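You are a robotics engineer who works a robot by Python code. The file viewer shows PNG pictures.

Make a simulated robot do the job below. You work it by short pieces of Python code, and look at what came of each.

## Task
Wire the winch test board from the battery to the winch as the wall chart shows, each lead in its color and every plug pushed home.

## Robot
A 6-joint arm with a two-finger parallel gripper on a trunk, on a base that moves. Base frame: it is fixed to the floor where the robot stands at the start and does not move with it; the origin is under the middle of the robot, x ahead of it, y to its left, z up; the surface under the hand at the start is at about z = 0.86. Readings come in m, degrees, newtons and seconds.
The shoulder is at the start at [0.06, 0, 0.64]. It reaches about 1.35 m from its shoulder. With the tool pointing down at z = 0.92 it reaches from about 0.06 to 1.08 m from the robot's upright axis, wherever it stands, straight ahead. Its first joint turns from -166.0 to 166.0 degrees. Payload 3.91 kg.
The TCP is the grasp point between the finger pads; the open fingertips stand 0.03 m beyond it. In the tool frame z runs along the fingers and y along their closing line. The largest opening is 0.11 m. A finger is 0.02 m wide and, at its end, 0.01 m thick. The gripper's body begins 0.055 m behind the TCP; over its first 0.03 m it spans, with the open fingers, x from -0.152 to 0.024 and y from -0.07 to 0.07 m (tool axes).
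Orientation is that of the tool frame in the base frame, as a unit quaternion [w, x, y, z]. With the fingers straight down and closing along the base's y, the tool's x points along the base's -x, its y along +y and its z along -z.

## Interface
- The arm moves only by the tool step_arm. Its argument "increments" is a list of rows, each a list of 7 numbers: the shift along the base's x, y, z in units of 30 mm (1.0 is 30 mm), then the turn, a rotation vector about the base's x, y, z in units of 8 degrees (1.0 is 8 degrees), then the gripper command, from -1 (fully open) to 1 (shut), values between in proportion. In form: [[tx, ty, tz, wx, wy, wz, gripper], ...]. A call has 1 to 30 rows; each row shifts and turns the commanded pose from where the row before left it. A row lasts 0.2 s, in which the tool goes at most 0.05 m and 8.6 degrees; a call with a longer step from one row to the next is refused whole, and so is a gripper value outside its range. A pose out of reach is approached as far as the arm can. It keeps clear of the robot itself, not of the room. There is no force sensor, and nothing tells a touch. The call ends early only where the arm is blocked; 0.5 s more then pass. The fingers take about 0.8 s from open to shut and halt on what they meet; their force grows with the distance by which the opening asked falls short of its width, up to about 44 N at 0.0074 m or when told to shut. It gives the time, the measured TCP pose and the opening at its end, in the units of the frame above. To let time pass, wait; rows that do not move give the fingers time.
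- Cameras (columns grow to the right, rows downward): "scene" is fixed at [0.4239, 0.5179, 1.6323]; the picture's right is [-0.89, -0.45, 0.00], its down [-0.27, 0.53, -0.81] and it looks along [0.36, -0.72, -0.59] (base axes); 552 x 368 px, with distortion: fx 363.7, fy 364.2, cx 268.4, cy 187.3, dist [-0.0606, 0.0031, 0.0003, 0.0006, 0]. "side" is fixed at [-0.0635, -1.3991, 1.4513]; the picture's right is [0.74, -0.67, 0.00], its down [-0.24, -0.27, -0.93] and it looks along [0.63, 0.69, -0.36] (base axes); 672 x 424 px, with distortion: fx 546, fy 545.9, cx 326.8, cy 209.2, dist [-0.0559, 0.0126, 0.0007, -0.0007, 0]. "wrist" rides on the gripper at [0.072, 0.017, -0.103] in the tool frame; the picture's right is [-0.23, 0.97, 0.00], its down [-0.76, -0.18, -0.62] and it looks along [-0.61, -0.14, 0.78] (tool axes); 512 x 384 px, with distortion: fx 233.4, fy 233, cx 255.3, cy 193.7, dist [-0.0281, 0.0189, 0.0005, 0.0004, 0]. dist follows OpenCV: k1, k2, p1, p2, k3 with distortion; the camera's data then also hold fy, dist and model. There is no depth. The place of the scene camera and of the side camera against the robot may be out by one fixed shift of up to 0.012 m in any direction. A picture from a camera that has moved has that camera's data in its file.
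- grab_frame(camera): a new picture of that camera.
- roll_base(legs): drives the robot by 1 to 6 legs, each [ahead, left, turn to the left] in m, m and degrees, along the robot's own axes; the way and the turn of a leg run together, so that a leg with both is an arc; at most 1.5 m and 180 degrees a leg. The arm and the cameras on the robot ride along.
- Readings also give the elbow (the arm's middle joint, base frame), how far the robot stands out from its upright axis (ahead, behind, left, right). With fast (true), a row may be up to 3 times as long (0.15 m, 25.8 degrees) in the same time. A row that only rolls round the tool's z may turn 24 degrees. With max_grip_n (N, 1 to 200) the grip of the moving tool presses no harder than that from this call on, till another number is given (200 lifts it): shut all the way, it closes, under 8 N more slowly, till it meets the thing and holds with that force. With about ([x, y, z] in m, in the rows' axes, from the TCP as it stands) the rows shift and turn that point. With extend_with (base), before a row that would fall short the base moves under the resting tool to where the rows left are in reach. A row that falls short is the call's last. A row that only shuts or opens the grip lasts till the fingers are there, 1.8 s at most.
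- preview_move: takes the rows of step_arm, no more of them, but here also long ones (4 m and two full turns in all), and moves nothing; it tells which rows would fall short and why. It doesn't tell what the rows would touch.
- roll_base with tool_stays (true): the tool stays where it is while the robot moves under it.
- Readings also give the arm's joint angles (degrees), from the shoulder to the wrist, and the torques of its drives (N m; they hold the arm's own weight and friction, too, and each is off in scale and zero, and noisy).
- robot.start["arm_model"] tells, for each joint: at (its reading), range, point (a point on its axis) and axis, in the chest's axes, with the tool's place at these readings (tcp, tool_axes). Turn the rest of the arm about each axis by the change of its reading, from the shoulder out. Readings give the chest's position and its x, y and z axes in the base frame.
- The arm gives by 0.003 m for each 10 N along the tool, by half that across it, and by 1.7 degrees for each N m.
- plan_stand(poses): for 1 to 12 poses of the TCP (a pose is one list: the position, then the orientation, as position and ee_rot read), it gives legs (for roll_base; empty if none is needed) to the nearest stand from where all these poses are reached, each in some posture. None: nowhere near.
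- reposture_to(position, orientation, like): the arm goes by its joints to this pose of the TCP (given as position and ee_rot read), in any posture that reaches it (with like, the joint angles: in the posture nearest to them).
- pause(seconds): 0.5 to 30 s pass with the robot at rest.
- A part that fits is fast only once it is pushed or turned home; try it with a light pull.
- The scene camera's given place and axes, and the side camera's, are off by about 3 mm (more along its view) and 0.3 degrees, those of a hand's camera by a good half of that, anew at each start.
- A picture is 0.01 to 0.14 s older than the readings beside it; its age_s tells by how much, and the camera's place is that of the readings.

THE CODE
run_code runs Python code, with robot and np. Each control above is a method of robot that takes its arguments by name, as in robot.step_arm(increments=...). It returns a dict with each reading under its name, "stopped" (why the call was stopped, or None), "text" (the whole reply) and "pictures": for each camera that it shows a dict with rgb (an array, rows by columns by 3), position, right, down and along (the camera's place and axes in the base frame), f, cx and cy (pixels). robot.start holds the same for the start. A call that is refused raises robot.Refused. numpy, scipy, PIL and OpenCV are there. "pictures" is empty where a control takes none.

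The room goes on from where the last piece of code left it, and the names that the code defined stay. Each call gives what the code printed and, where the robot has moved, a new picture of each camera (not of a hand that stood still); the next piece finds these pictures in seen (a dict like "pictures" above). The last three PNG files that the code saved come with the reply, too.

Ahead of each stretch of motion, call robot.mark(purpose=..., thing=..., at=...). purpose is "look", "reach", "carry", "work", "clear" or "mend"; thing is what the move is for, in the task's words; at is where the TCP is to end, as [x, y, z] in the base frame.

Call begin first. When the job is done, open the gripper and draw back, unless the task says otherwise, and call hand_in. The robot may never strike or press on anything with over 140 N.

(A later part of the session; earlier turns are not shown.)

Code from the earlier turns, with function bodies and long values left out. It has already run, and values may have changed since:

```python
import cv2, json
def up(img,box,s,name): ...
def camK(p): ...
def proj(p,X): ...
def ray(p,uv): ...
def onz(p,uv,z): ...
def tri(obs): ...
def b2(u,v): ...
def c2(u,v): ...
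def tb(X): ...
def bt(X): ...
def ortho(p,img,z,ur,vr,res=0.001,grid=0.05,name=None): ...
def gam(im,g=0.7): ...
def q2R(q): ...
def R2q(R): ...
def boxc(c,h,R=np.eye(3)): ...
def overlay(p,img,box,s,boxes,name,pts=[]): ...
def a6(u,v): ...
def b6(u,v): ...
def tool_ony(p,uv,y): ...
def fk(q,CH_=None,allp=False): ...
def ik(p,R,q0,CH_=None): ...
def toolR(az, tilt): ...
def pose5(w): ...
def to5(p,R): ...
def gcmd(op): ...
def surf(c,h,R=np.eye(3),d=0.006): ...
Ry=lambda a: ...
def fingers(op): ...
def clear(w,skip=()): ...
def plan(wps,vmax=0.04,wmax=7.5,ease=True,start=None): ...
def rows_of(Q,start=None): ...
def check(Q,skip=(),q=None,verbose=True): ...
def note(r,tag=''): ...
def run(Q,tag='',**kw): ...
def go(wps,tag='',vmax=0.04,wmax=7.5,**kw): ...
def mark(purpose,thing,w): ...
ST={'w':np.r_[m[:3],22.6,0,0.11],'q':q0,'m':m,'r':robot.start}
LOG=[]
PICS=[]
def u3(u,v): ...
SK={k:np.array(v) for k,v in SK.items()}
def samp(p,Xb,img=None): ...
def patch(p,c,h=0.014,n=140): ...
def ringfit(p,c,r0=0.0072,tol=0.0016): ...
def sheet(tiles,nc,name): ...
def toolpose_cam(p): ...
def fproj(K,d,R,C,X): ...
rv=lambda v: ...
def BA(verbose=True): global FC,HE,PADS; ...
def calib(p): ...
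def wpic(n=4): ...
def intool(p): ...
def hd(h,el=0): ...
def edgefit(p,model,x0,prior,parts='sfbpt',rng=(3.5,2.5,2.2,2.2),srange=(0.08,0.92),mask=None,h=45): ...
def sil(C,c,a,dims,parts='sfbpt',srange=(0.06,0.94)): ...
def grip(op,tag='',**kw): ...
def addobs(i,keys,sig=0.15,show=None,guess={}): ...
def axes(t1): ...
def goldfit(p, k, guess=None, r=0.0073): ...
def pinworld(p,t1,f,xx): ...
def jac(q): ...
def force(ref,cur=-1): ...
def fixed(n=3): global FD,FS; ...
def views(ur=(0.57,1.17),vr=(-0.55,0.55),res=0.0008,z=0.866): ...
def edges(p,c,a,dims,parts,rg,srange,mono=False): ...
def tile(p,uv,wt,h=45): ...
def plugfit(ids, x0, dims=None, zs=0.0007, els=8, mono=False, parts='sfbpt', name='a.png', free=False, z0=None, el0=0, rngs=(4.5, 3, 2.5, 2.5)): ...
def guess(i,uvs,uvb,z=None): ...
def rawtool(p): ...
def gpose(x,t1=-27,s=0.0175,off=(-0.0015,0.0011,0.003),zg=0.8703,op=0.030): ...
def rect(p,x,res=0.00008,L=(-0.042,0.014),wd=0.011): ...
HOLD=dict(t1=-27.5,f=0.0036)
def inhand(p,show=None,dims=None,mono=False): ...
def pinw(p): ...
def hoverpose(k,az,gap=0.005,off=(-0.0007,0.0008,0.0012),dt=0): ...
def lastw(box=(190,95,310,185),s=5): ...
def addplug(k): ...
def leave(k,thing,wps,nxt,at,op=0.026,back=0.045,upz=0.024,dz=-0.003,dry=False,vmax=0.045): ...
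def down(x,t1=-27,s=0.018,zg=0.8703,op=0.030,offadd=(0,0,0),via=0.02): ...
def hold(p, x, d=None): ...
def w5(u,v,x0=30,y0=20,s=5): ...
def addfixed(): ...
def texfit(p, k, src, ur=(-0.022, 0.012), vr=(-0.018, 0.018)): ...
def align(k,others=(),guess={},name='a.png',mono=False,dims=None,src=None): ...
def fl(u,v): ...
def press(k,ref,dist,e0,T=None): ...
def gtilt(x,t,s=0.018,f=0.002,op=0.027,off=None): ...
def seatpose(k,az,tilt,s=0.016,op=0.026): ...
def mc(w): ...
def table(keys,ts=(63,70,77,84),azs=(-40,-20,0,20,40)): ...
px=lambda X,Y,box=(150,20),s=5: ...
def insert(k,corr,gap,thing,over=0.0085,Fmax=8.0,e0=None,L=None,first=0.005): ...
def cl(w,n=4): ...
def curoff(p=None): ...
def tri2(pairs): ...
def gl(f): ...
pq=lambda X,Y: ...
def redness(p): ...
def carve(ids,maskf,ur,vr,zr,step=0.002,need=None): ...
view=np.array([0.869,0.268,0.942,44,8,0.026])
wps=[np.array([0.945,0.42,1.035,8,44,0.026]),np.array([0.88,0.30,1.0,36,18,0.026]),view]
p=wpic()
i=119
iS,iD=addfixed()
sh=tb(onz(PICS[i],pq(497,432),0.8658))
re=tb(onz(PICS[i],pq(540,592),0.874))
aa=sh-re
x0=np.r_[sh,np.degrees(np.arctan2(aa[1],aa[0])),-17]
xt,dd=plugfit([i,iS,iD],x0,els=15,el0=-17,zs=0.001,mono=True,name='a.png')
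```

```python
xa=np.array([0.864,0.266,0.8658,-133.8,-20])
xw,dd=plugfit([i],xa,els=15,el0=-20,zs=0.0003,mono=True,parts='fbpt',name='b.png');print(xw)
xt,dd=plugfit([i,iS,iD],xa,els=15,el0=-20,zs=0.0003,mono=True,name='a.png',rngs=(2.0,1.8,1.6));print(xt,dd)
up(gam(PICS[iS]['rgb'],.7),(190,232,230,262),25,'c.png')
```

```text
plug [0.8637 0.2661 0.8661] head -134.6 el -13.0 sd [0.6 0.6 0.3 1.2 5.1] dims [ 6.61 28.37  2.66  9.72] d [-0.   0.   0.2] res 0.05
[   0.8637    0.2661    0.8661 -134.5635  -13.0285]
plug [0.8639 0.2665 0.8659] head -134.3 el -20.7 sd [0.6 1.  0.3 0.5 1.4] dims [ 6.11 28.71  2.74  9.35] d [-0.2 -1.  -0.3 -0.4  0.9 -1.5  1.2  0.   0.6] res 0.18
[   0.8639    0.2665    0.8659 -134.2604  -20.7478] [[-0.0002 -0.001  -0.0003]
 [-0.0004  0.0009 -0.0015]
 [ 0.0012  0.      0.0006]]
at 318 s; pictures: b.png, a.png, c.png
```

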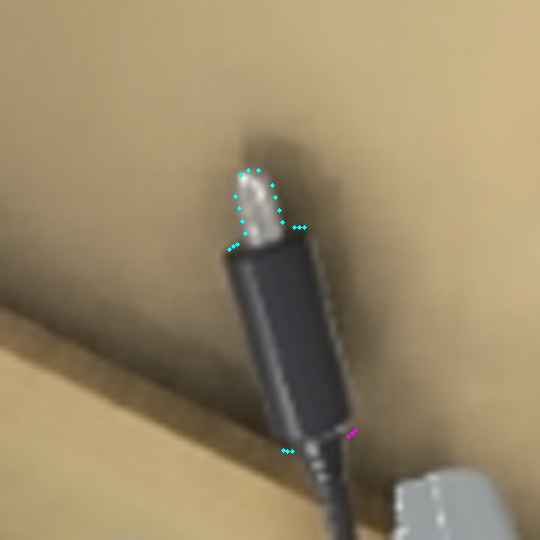

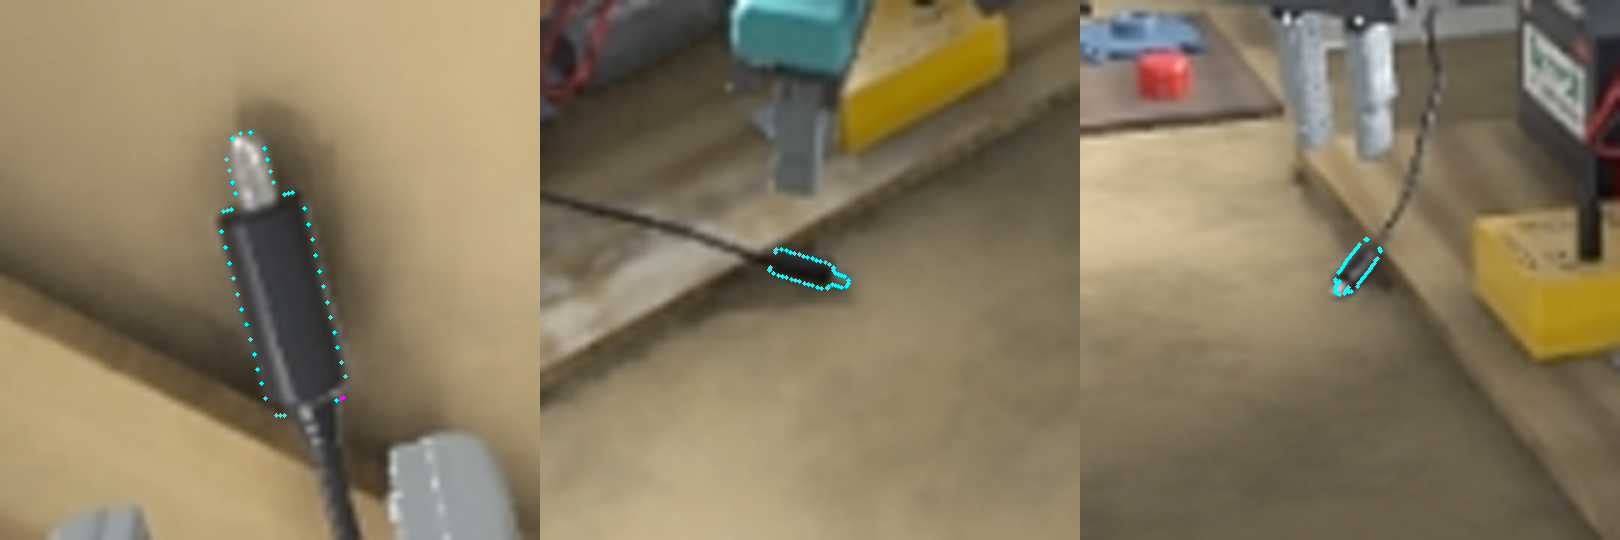

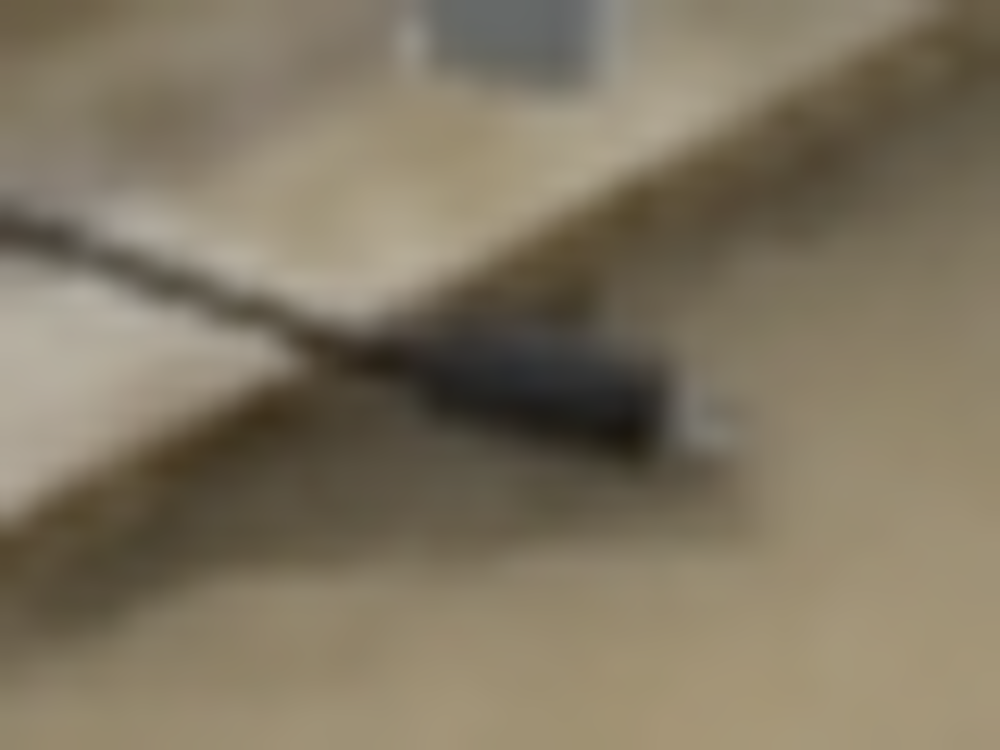

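```python
for el in(-10,-14,-18,-22,-26):
    a_=hd(-134.2,el);X=np.array([xt[:3]+a_*0.0098,xt[:3],xt[:3]-a_*0.028,xt[:3]-a_*0.037]);o=[]
    for k in(iS,iD,i):
        uv=fproj(*camK(PICS[k]),bt(X));d_=uv[1]-uv[2];o.append((round(float(np.degrees(np.arctan2(d_[1],d_[0]))),1),round(float(np.linalg.norm(d_)),2)))
    print(el,o)
tl=[]
for k,box in((iS,(196,236,224,258)),(iD,(262,184,290,206))):
    tl.append(cv2.resize(gam(PICS[k]['rgb'],.6)[box[1]:box[3],box[0]:box[2]],None,fx=24,fy=24,interpolation=cv2.INTER_LANCZOS4))
sheet(tl,2,'a.png');up(gam(PICS[i]['rgb'],.55),(230,78,280,140),16,'b.png')
```

```text
-10 [(10.0, 9.66), (136.5, 5.94), (-105.3, 31.84)]
-14 [(12.8, 9.68), (132.5, 6.26), (-104.9, 32.54)]
-18 [(15.5, 9.67), (128.8, 6.58), (-104.5, 33.1)]
-22 [(18.3, 9.64), (125.5, 6.89), (-104.1, 33.52)]
-26 [(21.1, 9.59), (122.5, 7.19), (-103.8, 33.79)]
at 318 s; pictures: a.png, b.png
```

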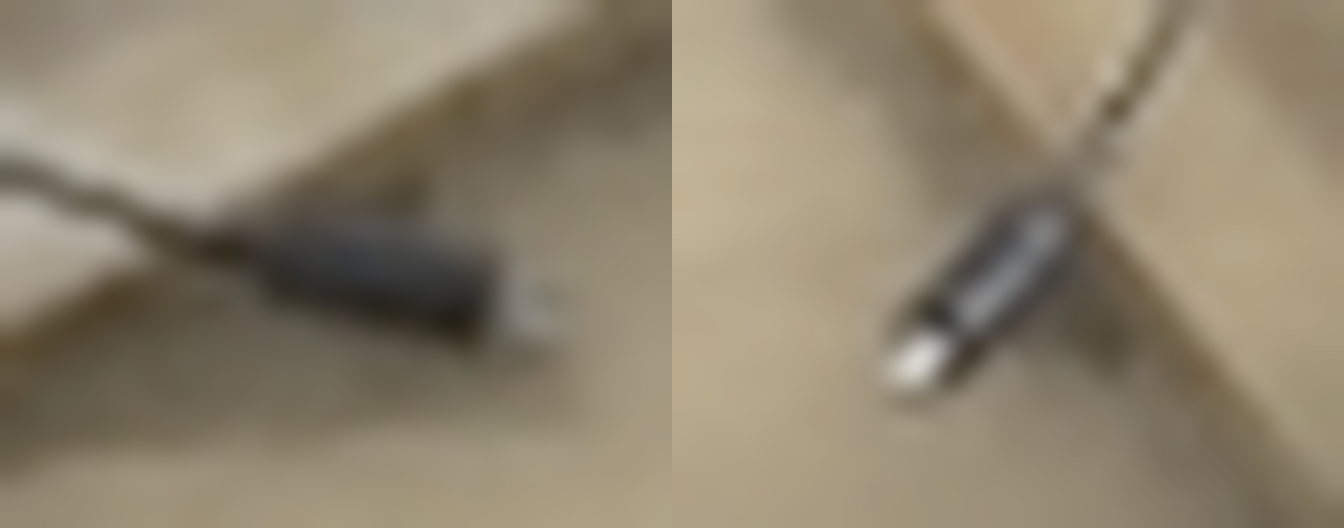

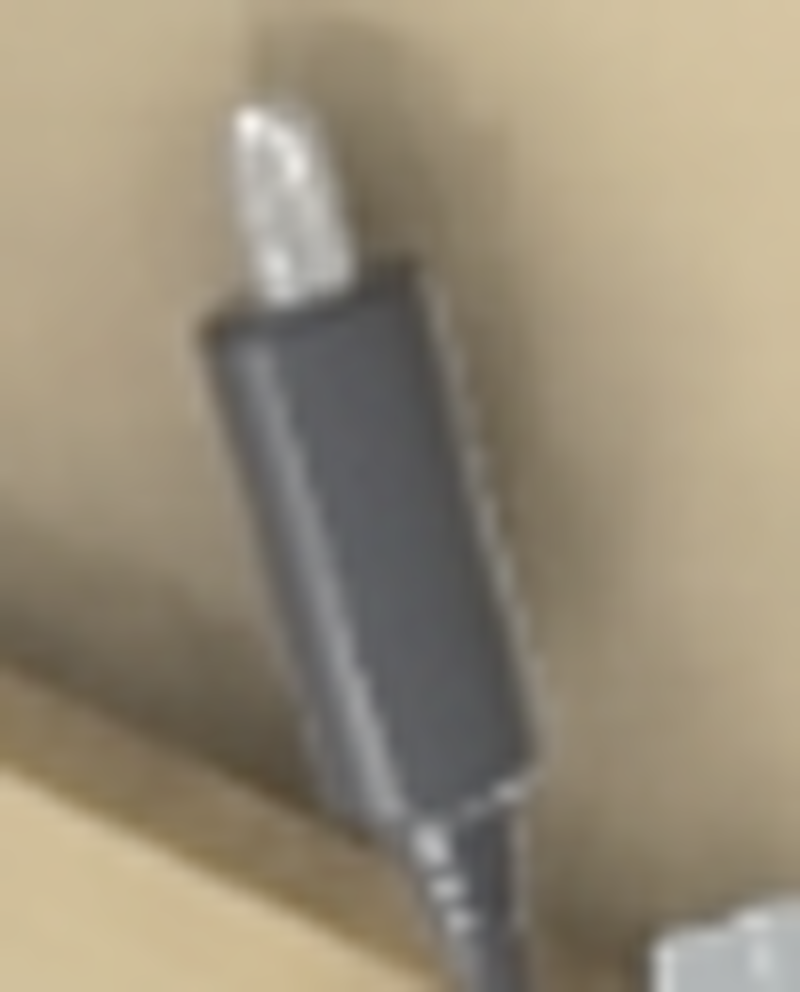

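```python
xt=np.array([0.8638,0.2661,0.866,-134.2,-14.5])
off=np.array([-0.0008,0.0010,0.0012])
wg=gtilt(xt,-7,0.0142,0.0042,0.019,off=off);wg[:3]+=0.0006*hd(wg[3]+90);print(wg,cl(wg+np.r_[off,0,0,0]))
w1=wg+[0,0,0.007,0,0,0]
Q=plan([w1+[-0.001,-0.001,0.02,0,3,0],w1],vmax=0.024,wmax=6);check(Q);run(Q,'pre');p=wpic();j=len(PICS)-1
x,dd=plugfit([j],xt,els=1.5,el0=-14.5,zs=0.0003,mono=True,name='a.png');hold(p,x);print(p['c'])
c=p['c'];cor=c[:3]+0.0098*hd(c[3])+0.0195*hd(c[3]-90)
overlay(p,gam(p['rgb'],.8),(170,90,330,210),7,[],'b.png',[bt([0.8943,v_,0.872]) for v_ in np.arange(0.22,0.34,0.01)]);print('corner',cor)
```

```text
[ 0.873   0.2746  0.8724 45.8    -7.      0.019 ] [(0, 'fing', 'board'), (7, 'fing', 'table'), (29, 'brk', 'batt'), (42, 'body', 'conn')]
5 rows; clearance [((0.0012, 4), ('fing', 'board')), ((0.0132, 4), ('fing', 'table')), ((0.0301, 4), ('brk', 'batt')), ((0.0477, 4), ('body', 'conn')), ((0.0516, 3), ('brk', 'pbat+'))] 
  q end [  5.  30.   0.  68.  -3.  89. -28.] max dq [1. 2. 0. 2. 2. 4. 1.]
[192 pre] t=319.8 meas [0.8724 0.2765 0.8812] [45.8 -7.1 -0.2] err mm [-0.6  1.9  1.8] op 0.0191 stop None tq [0.79, -51.32, -1.07, -23.55, 0.46, -0.05, 0.46]
pic 122
   cam-cmd [-1.3  2.2  1.8] [ 0.11 -0.05 -0.16]
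plug [0.8635 0.2655 0.8659] head -133.5 el -14.2 sd [0.6 0.5 0.3 0.4 1.5] dims [ 5.93 27.31  2.77  9.61] d [-0.  -0.  -0.3] res 0.11
hold t1 -21.2 f 11.5 s 17.2 y -2.0 yaw -0.6
[ 0.8717  0.2768  0.8812 45.9091 -7.0529 -0.1561]
corner [0.8925 0.2703 0.8812]
at 320 s; pictures: scene, wrist, side, a.png, b.png
```

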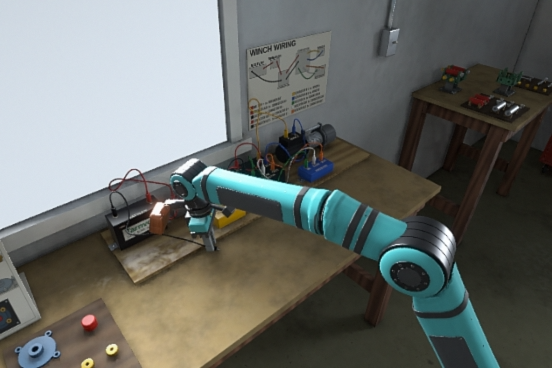

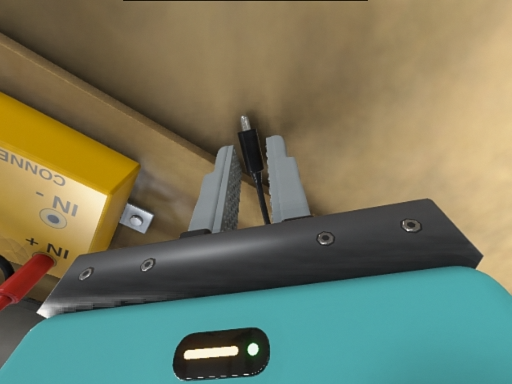

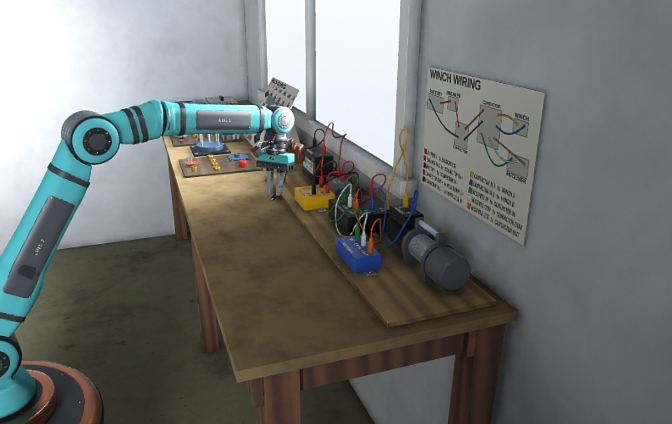

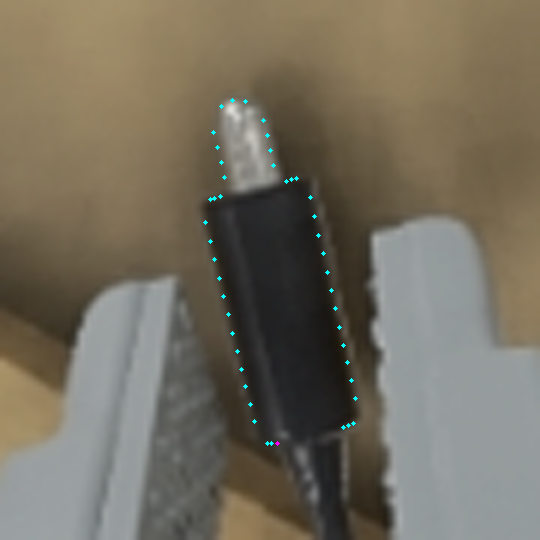

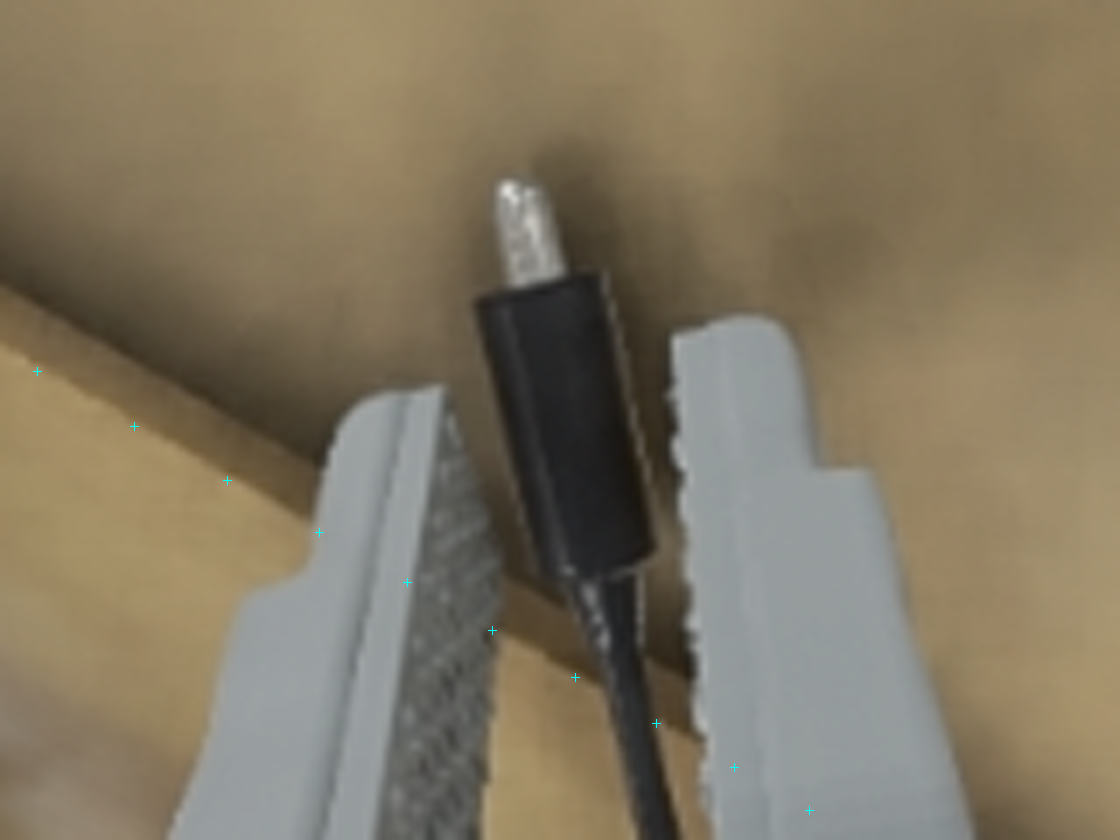

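```python
w=ST['w'].copy();dv=-0.0014*hd(w[3])
run(np.array([w+np.r_[dv+[0,0,-0.003],0,0,0],w+np.r_[dv+[0,0,-0.0073],0,0,0]]),'at');print(force(len(LOG)-2));p=wpic();j2=len(PICS)-1
x,dd=plugfit([119,j,j2],xt,els=2,el0=-14.5,zs=0.0003,mono=True,name='a.png');hold(p,x,dd[2]*[1,1,0]);print(p['c'])
```

```text
[193 at] t=320.7 meas [0.8706 0.2769 0.8725] [45.8 -7.  -0.1] err mm [-1.4  3.3  0.4] op 0.0191 stop None tq [0.98, -52.7, -1.27, -23.01, 0.33, -0.08, 0.46]
[ 1.   0.6 -0.8]
pic 123
   cam-cmd [-1.4  2.7  0.9] [ 0.06 -0.01 -0.08]
plug [0.8637 0.2657 0.8659] head -133.1 el -16.9 sd [0.4 0.4 0.3 0.3 1.4] dims [ 5.95 26.94  2.77  9.61] d [ 0.3 -0.3  0.2 -0.1 -0.2 -0.1 -0.1  0.8 -1. ] res 0.13
hold t1 -23.9 f 3.4 s 13.5 y -1.7 yaw -1.0
[ 0.8706  0.2763  0.873  45.8606 -7.0108 -0.0821]
at 321 s; pictures: scene, wrist, side, a.png
```

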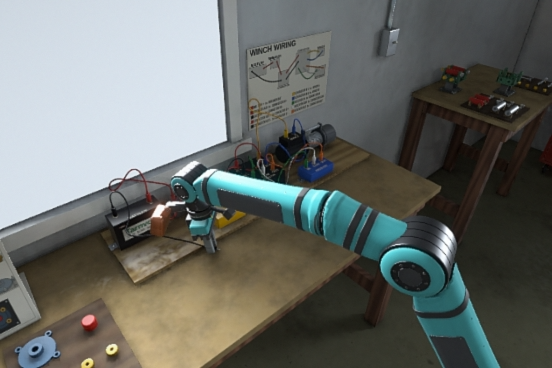

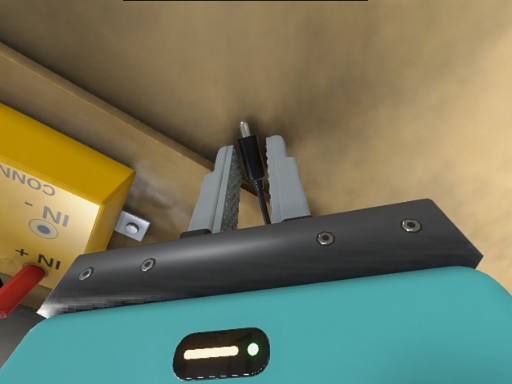

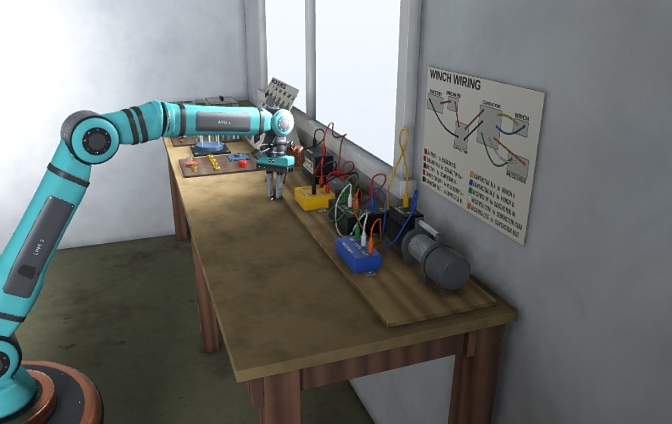

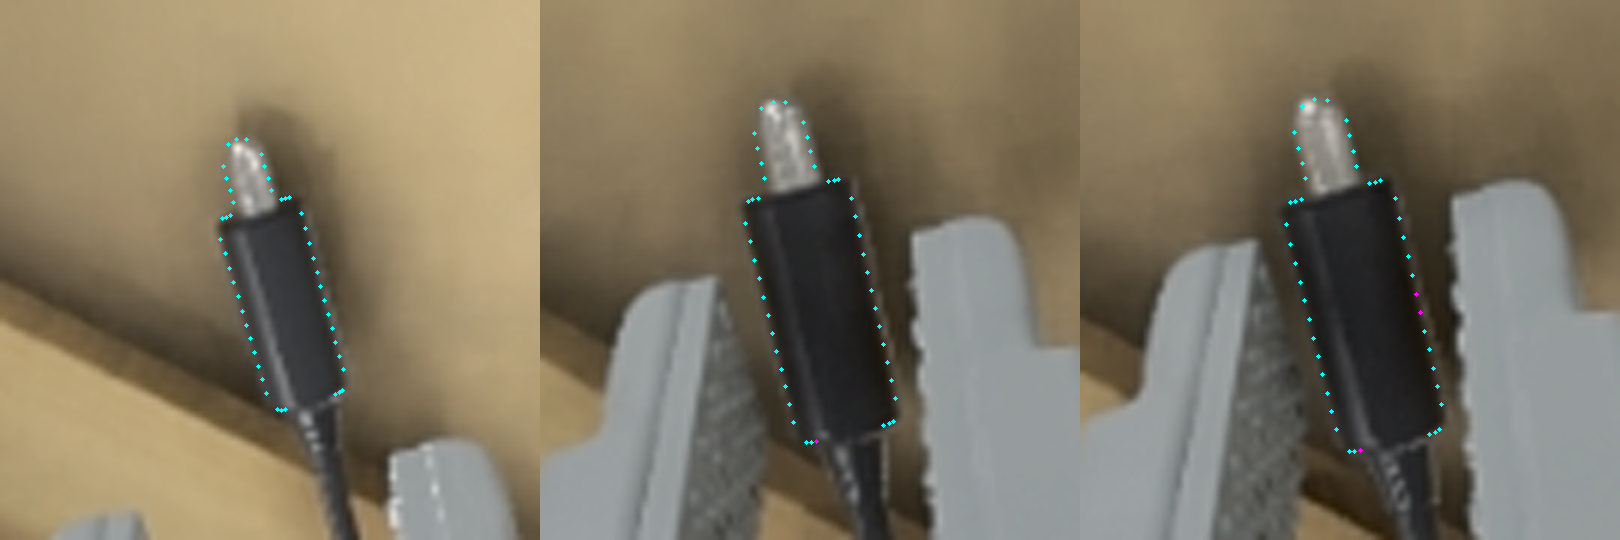

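```python
HOLD.update(t1=-22.7,f=0.0037,s=0.0137)
grip(0,'close')
w=ST['w'].copy();mid=np.array([0.908,0.18,0.985,32,47,0])
Q=plan([w+[-0.003,-0.002,0.035,0,4,0],np.array([0.88,0.225,0.97,38,24,0]),mid],vmax=0.034);check(Q)
mark('carry','black lead plug to connector IN-',seatpose('IN-',30,67));run(Q,'midIN-');p=wpic();i=len(PICS)-1
addobs(i,['IN-'],show='b.png');BA(False);inhand(p,mono=True)
overlay(p,gam(p['rgb']),(100,10,400,235),4,[],'a.png',[bt(SK[k]) for k in('IN-',)])
```

```text
[194 close] t=321.2 meas [0.8704 0.2765 0.8733] [45.8 -7.  -0.1] err mm [-1.7  2.9  1.2] op 0.0115 stop None tq [1.01, -51.9, -1.23, -22.78, 0.39, -0.05, 0.56]
10 rows; clearance [((0.009, 0), ('fing', 'board')), ((0.0202, 0), ('fing', 'table')), ((0.0371, 0), ('brk', 'batt')), ((0.0483, 9), ('fing', 'pOUT-')), ((0.0538, 0), ('brk', 'pbat+'))] 
  q end [ 17.  12.   0.  90.  32.  39. -44.] max dq [2. 3. 0. 3. 6. 7. 4.]
[195 midIN-] t=323.6 meas [0.907  0.1831 0.9875] [31.9 47.1  0.1] err mm [-1.   3.1  2.5] op 0.0115 stop None tq [1.28, -37.29, 0.17, -24.21, 0.88, -0.78, 0.46]
pic 124
   cam-cmd [-1.6  2.6  2.5] [-0.08  0.07  0.07]
124 IN- d mm [2. 1. 0.] r 7.91 e 0.11
in hand s 13.7 y 0.1
at 324 s; pictures: scene, wrist, side, b.png, a.png
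```

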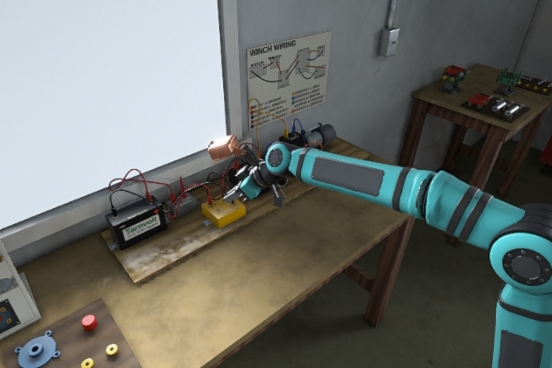

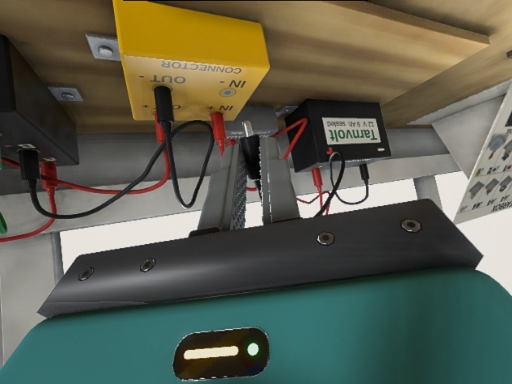

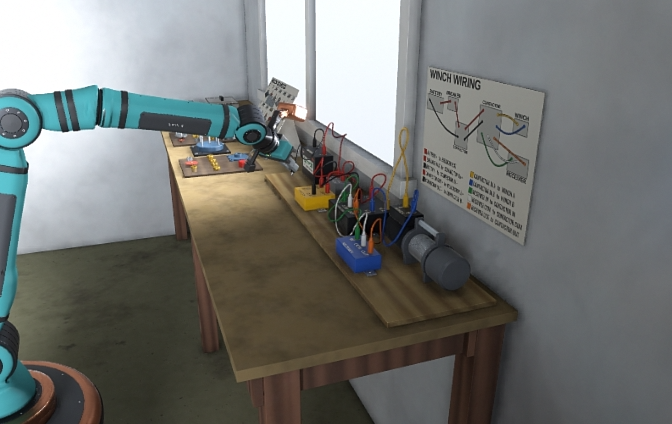

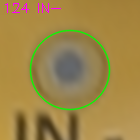

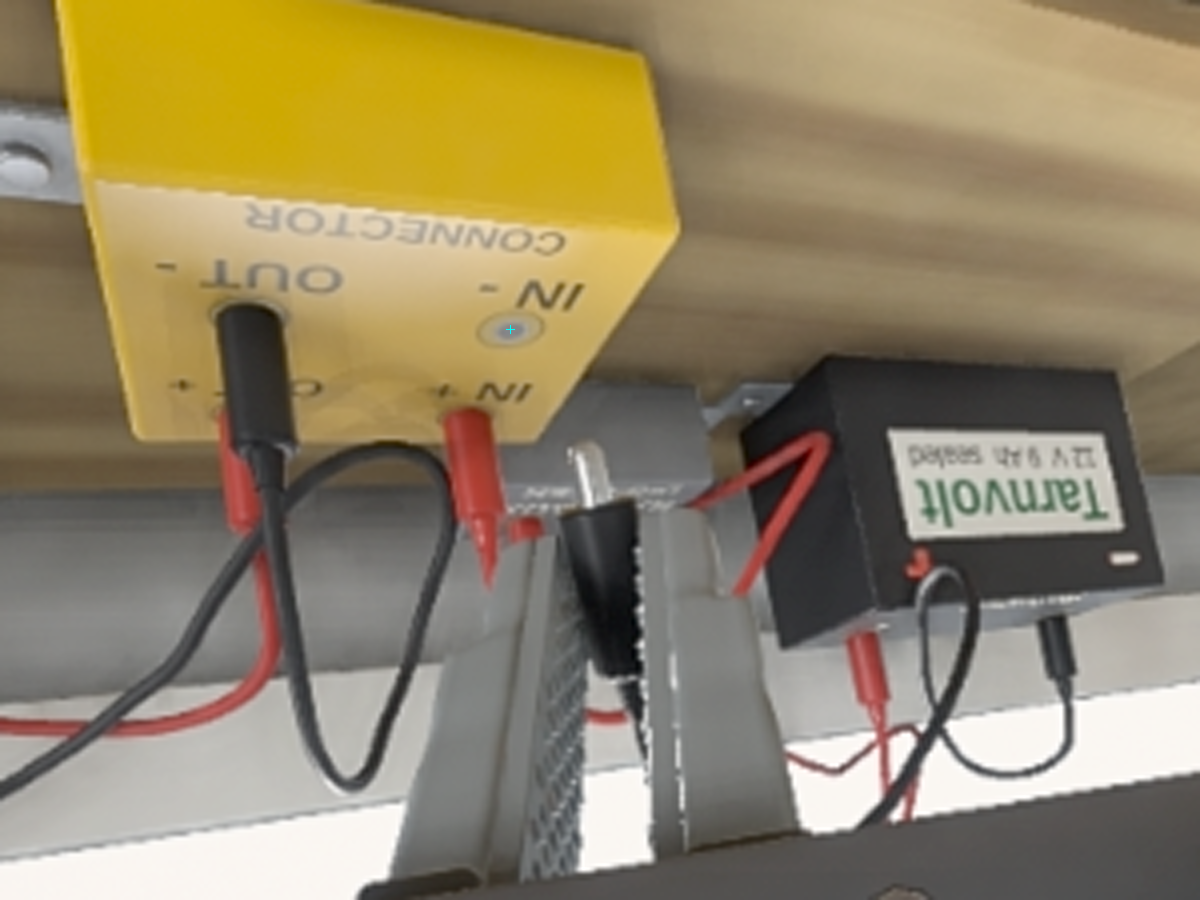

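```python
hov=hoverpose('IN-',30,gap=0.0065,off=(-0.0015,0.0018,0.0008));print(hov)
Q=plan([hov+np.r_[-0.008*hd(30)+[0,0,0.018],0,-4,0],hov],vmax=0.02,wmax=6);check(Q);run(Q,'hovIN-');wpic();d=align('IN-',src=124,mono=True)
```

```text
[ 0.9556  0.1886  0.9415 30.     67.3     0.    ]
6 rows; clearance [((0.0133, 4), ('fing', 'pOUT-')), ((0.0173, 5), ('fing', 'conn')), ((0.023, 5), ('fing', 'pIN+')), ((0.0392, 5), ('cam', 'table')), ((0.0401, 4), ('fing', 'pOUT+'))] 
  q end [ 18.  15.   0.  98.  86.  23. -96.] max dq [ 0.  1.  0.  2. 15.  5. 15.]
[196 hovIN-] t=326.0 meas [0.9558 0.1919 0.9428] [30.  67.2  0. ] err mm [0.1 3.3 1.3] op 0.0115 stop None tq [0.29, -40.83, -0.67, -23.63, 0.87, 0.01, 0.44]
pic 125
   cam-cmd [-0.1  2.6  1. ] [ 0.   -0.1   0.01]
in hand s 13.8 y -0.1
  texfit IN- corr 0.77
IN- [242.6 109.3] [0.1 0.6]
socket [0.9573 0.1924 0.9123] tip-socket mm [1.4 0.6 6.4] fwd 1.5 left -0.2 axis [-0.002 -0.001 -1.   ]
at 326 s; pictures: scene, wrist, side, a.png
```

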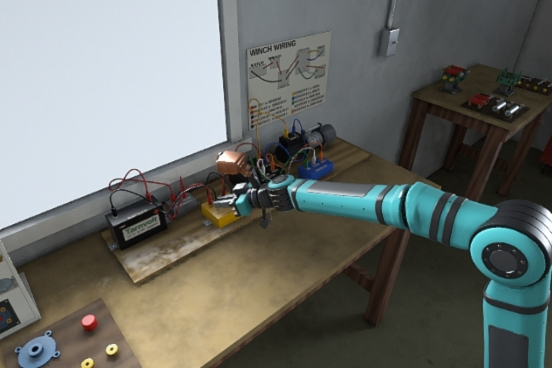

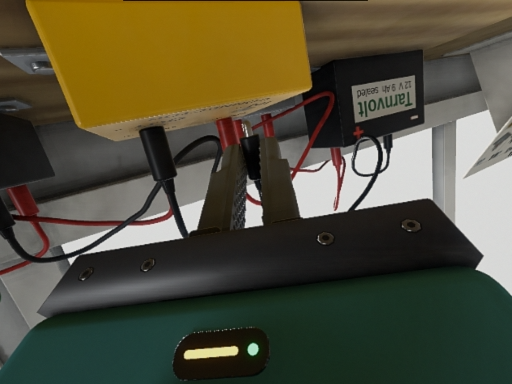

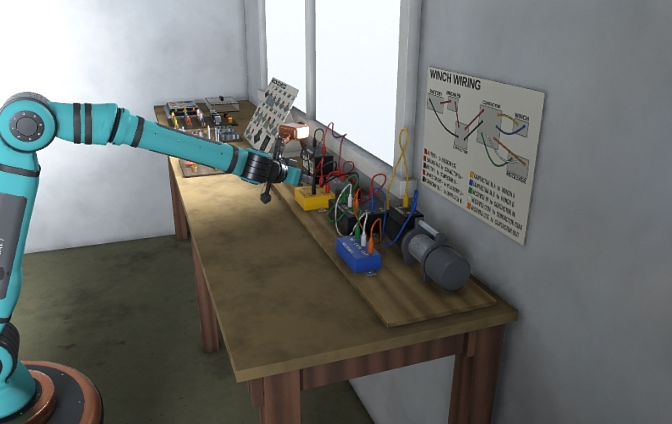

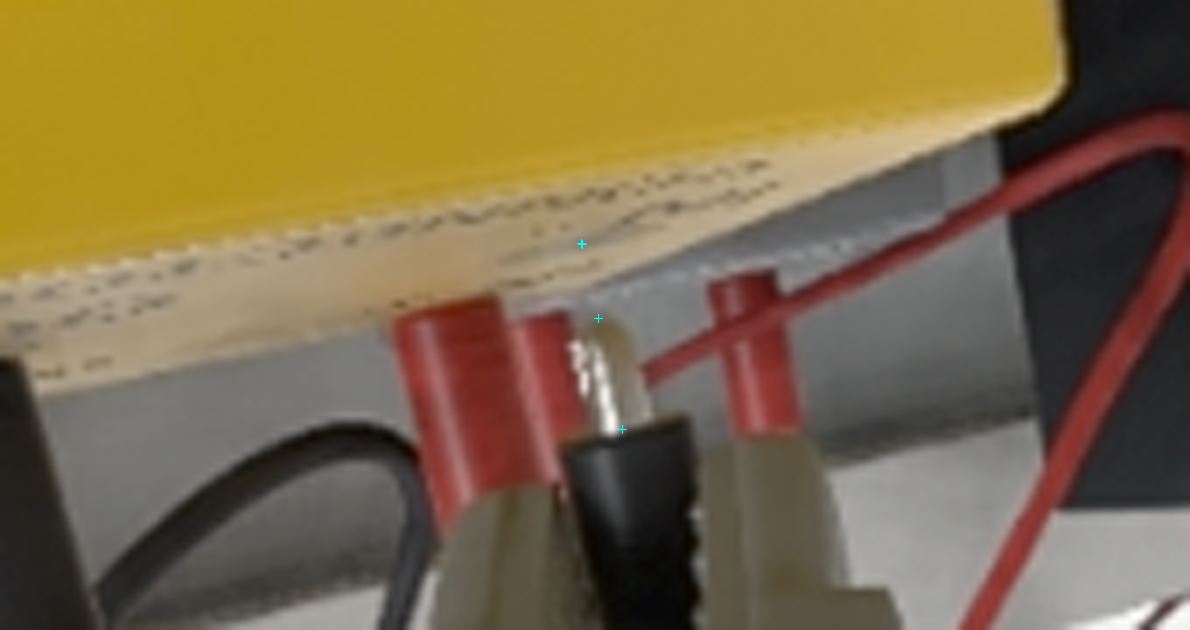

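```python
ok=insert('IN-',(-0.0005,-0.0002),0.0066,'black plug into connector IN-',e0=0.0013);print(ok)
```

```text
[197 enter IN-] t=326.9 meas [0.955  0.1911 0.9343] [29.8 67.4 -0.1] err mm [-0.1  2.6  4.4] op 0.0115 stop None tq [-0.71, -35.89, -1.34, -20.91, 0.5, 0.2, 0.59]
   F [-1.8 -1.6  4.7] dz 3.1 pin in by pose 1.5
[198 press IN-] t=327.8 meas [0.9525 0.1908 0.9256] [29.8 68.4 -0.2] err mm [-2.6  2.3  9. ] op 0.0115 stop None tq [-0.82, -24.53, -1.49, -11.0, -1.07, 0.12, 0.74]
   F [ 1.1 -1.6 18. ]
   shoulder gap by pose -0.4 mm
[199 pull IN-] t=328.6 meas [0.9546 0.1901 0.9264] [29.8 66.9 -0.2] err mm [-0.6  1.6 -1.6] op 0.0115 stop None tq [-3.27, -45.92, -1.21, -27.87, 2.09, 1.4, 0.15]
   F [-0.3 -4.4 -6. ] rose 0.8 mm
True
at 329 s; pictures: scene, wrist, side, a.png
```

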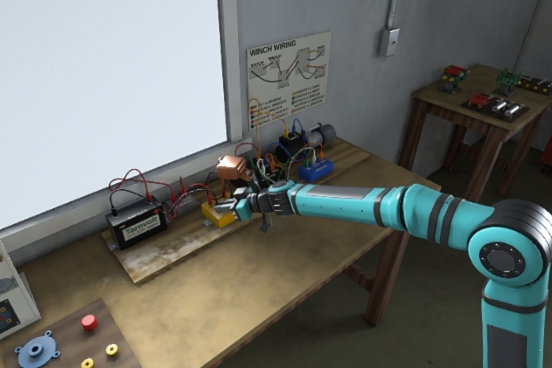

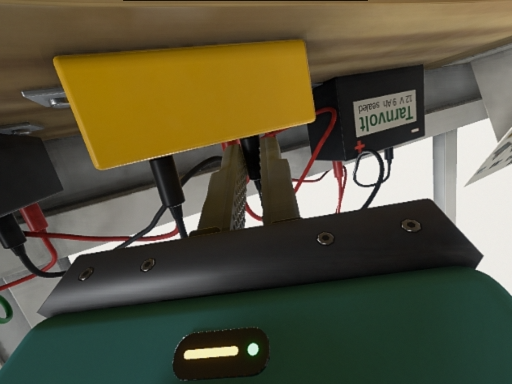

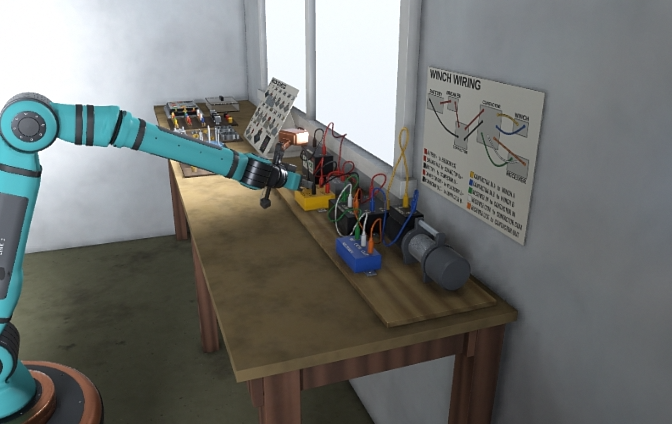

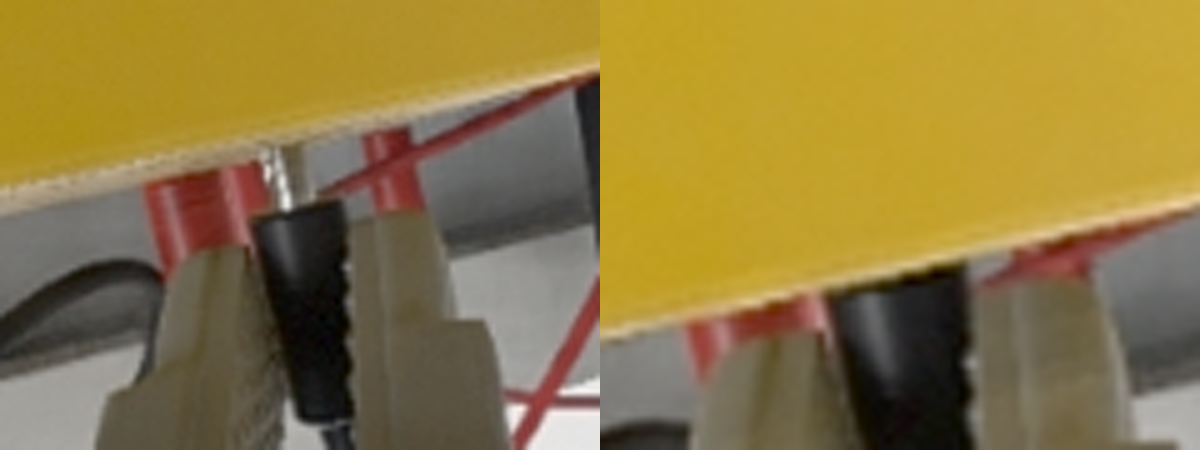

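```python
w=ST['w'].copy();w1=w+[0,0,-0.002,0,0,0];w1[5]=0.024;addplug('IN-')
wb=w1+np.r_[-0.04*hd(w[3])+[0,0,0.024],0,-3,0];wc=np.array([0.868,0.145,0.985,24,52,0.04])
Q=plan([wb,wc],start=w1,vmax=0.035);check(Q)
wend=np.array([0.74,0.05,1.10,4,38,0.08])
mark('clear','black plug in connector IN-',wend);run(np.array([w1]),'open');run(Q,'back');p=wpic()
up(gam(p['rgb'],.75),(120,20,420,200),4,'a.png')
```

```text
5 rows; clearance [((0.0044, 0), ('fing', 'pIN-')), ((0.0084, 0), ('fing', 'pOUT-')), ((0.0089, 0), ('fing', 'conn')), ((0.0323, 0), ('cam', 'table')), ((0.054, 1), ('fing', 'pOUT+'))] 
  q end [ 18.   6.   0.  99.  34.  29. -43.] max dq [ 1.  3.  0.  1. 20.  2. 21.]
[200 open] t=330.1 meas [0.9543 0.1905 0.927 ] [29.6 67.3  0. ] err mm [-0.9  2.   1.1] op 0.0244 stop None tq [0.88, -38.76, -0.58, -24.01, 0.67, 0.27, 0.5]
[201 back] t=331.6 meas [0.8664 0.147  0.985 ] [24.  52.   0.2] err mm [-1.6  2.  -0. ] op 0.0403 stop None tq [1.35, -30.45, -0.78, -23.83, 0.7, -1.53, 0.56]
pic 126
   cam-cmd [-1.5  1.8  0.6] [-0.05 -0.02  0.16]
at 332 s; pictures: scene, wrist, side, a.png
```

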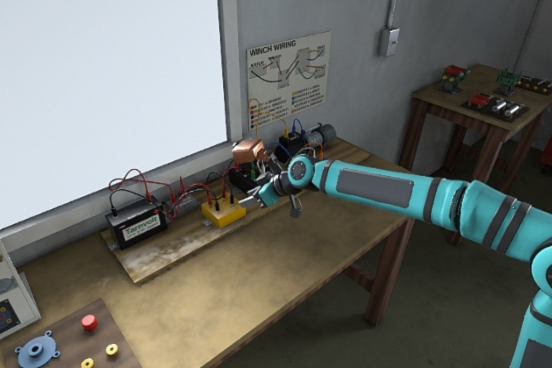

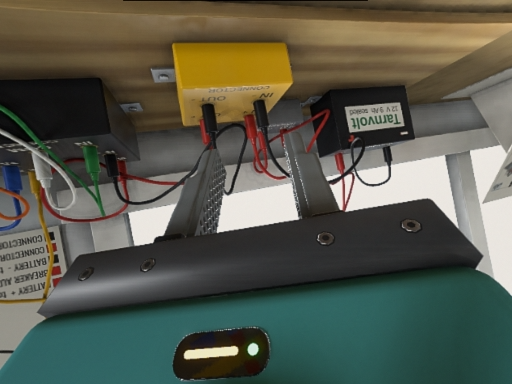

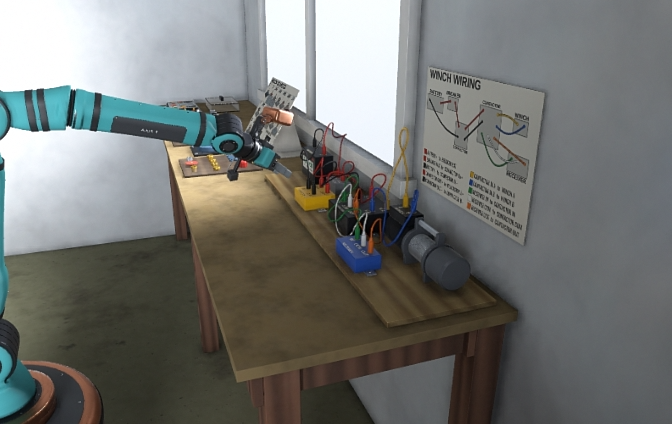

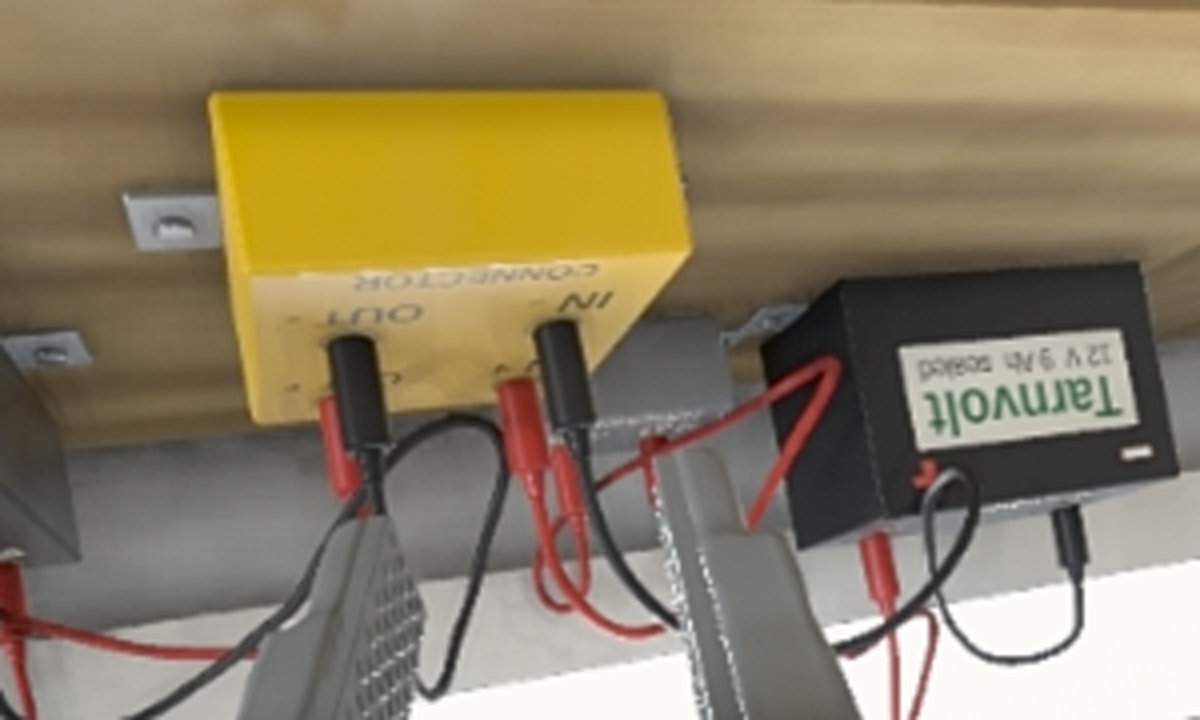

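```python
wend=np.array([0.75,-0.02,1.08,0,36,0.10])
Q=plan([wend],vmax=0.04);check(Q)
mark('clear','wired test board',wend);run(Q,'end');p=wpic(8);fixed()
keys=['bat+','bat-','BAT','AUX','IN+','IN-','OUT+','OUT-','B+','B-','MA','MB','cIN','cCOM','cOUT','wA','wB','rIN','rCOM','rOUT']
def crop(pp,k,n=22,sc=8):
    uv=fproj(*camK(pp),bt(np.array([SK[k],SK[k]+[0,0,0.028],SK[k]+[0,0,0.014]])));c=uv[2];n=max(n*0.5,np.linalg.norm(uv[0]-uv[1])*1.15)
    s_=120/n;M=np.array([[s_,0,120-s_*c[0]],[0,s_,120-s_*c[1]]])
    t=cv2.warpAffine(gam(pp['rgb'],.7),M,(240,240),flags=cv2.INTER_CUBIC)
    for q in uv[:2]: cv2.drawMarker(t,tuple(int(round(z)) for z in (M@np.r_[q,1])),(0,255,255),cv2.MARKER_CROSS,7,1)
    cv2.putText(t,k,(3,16),0,0.6,(255,0,255),2);return t
sheet([crop(p,k) for k in keys],5,'a.png')
up(gam(p['rgb'],.75)[::-1,::-1].copy(),(0,150,512,384),3,'b.png')
up(gam(FS['rgb'],.75),(95,90,345,260),5,'c.png')
```

```text
7 rows; clearance [((0.0895, 0), ('fing', 'pOUT-')), ((0.0902, 0), ('fing', 'conn')), ((0.1072, 0), ('fing', 'pIN-')), ((0.1124, 0), ('fing', 'board')), ((0.1534, 2), ('fing', 'table'))] 
  q end [27. -3.  0. 95.  3. 53. -5.] max dq [2. 2. 0. 1. 7. 5. 8.]
[202 end] t=333.5 meas [ 0.7487 -0.0158  1.0837] [-0.1 36.  -0.1] err mm [-1.3  4.2  3.7] op 0.0998 stop None tq [0.85, -19.95, -0.36, -24.11, 0.43, -0.99, 0.49]
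pic 127
   cam-cmd [-2.1  3.8  3.7] [-0.08  0.05 -0.09]
at 333 s; pictures: scene, wrist, side, a.png, b.png, c.png
```

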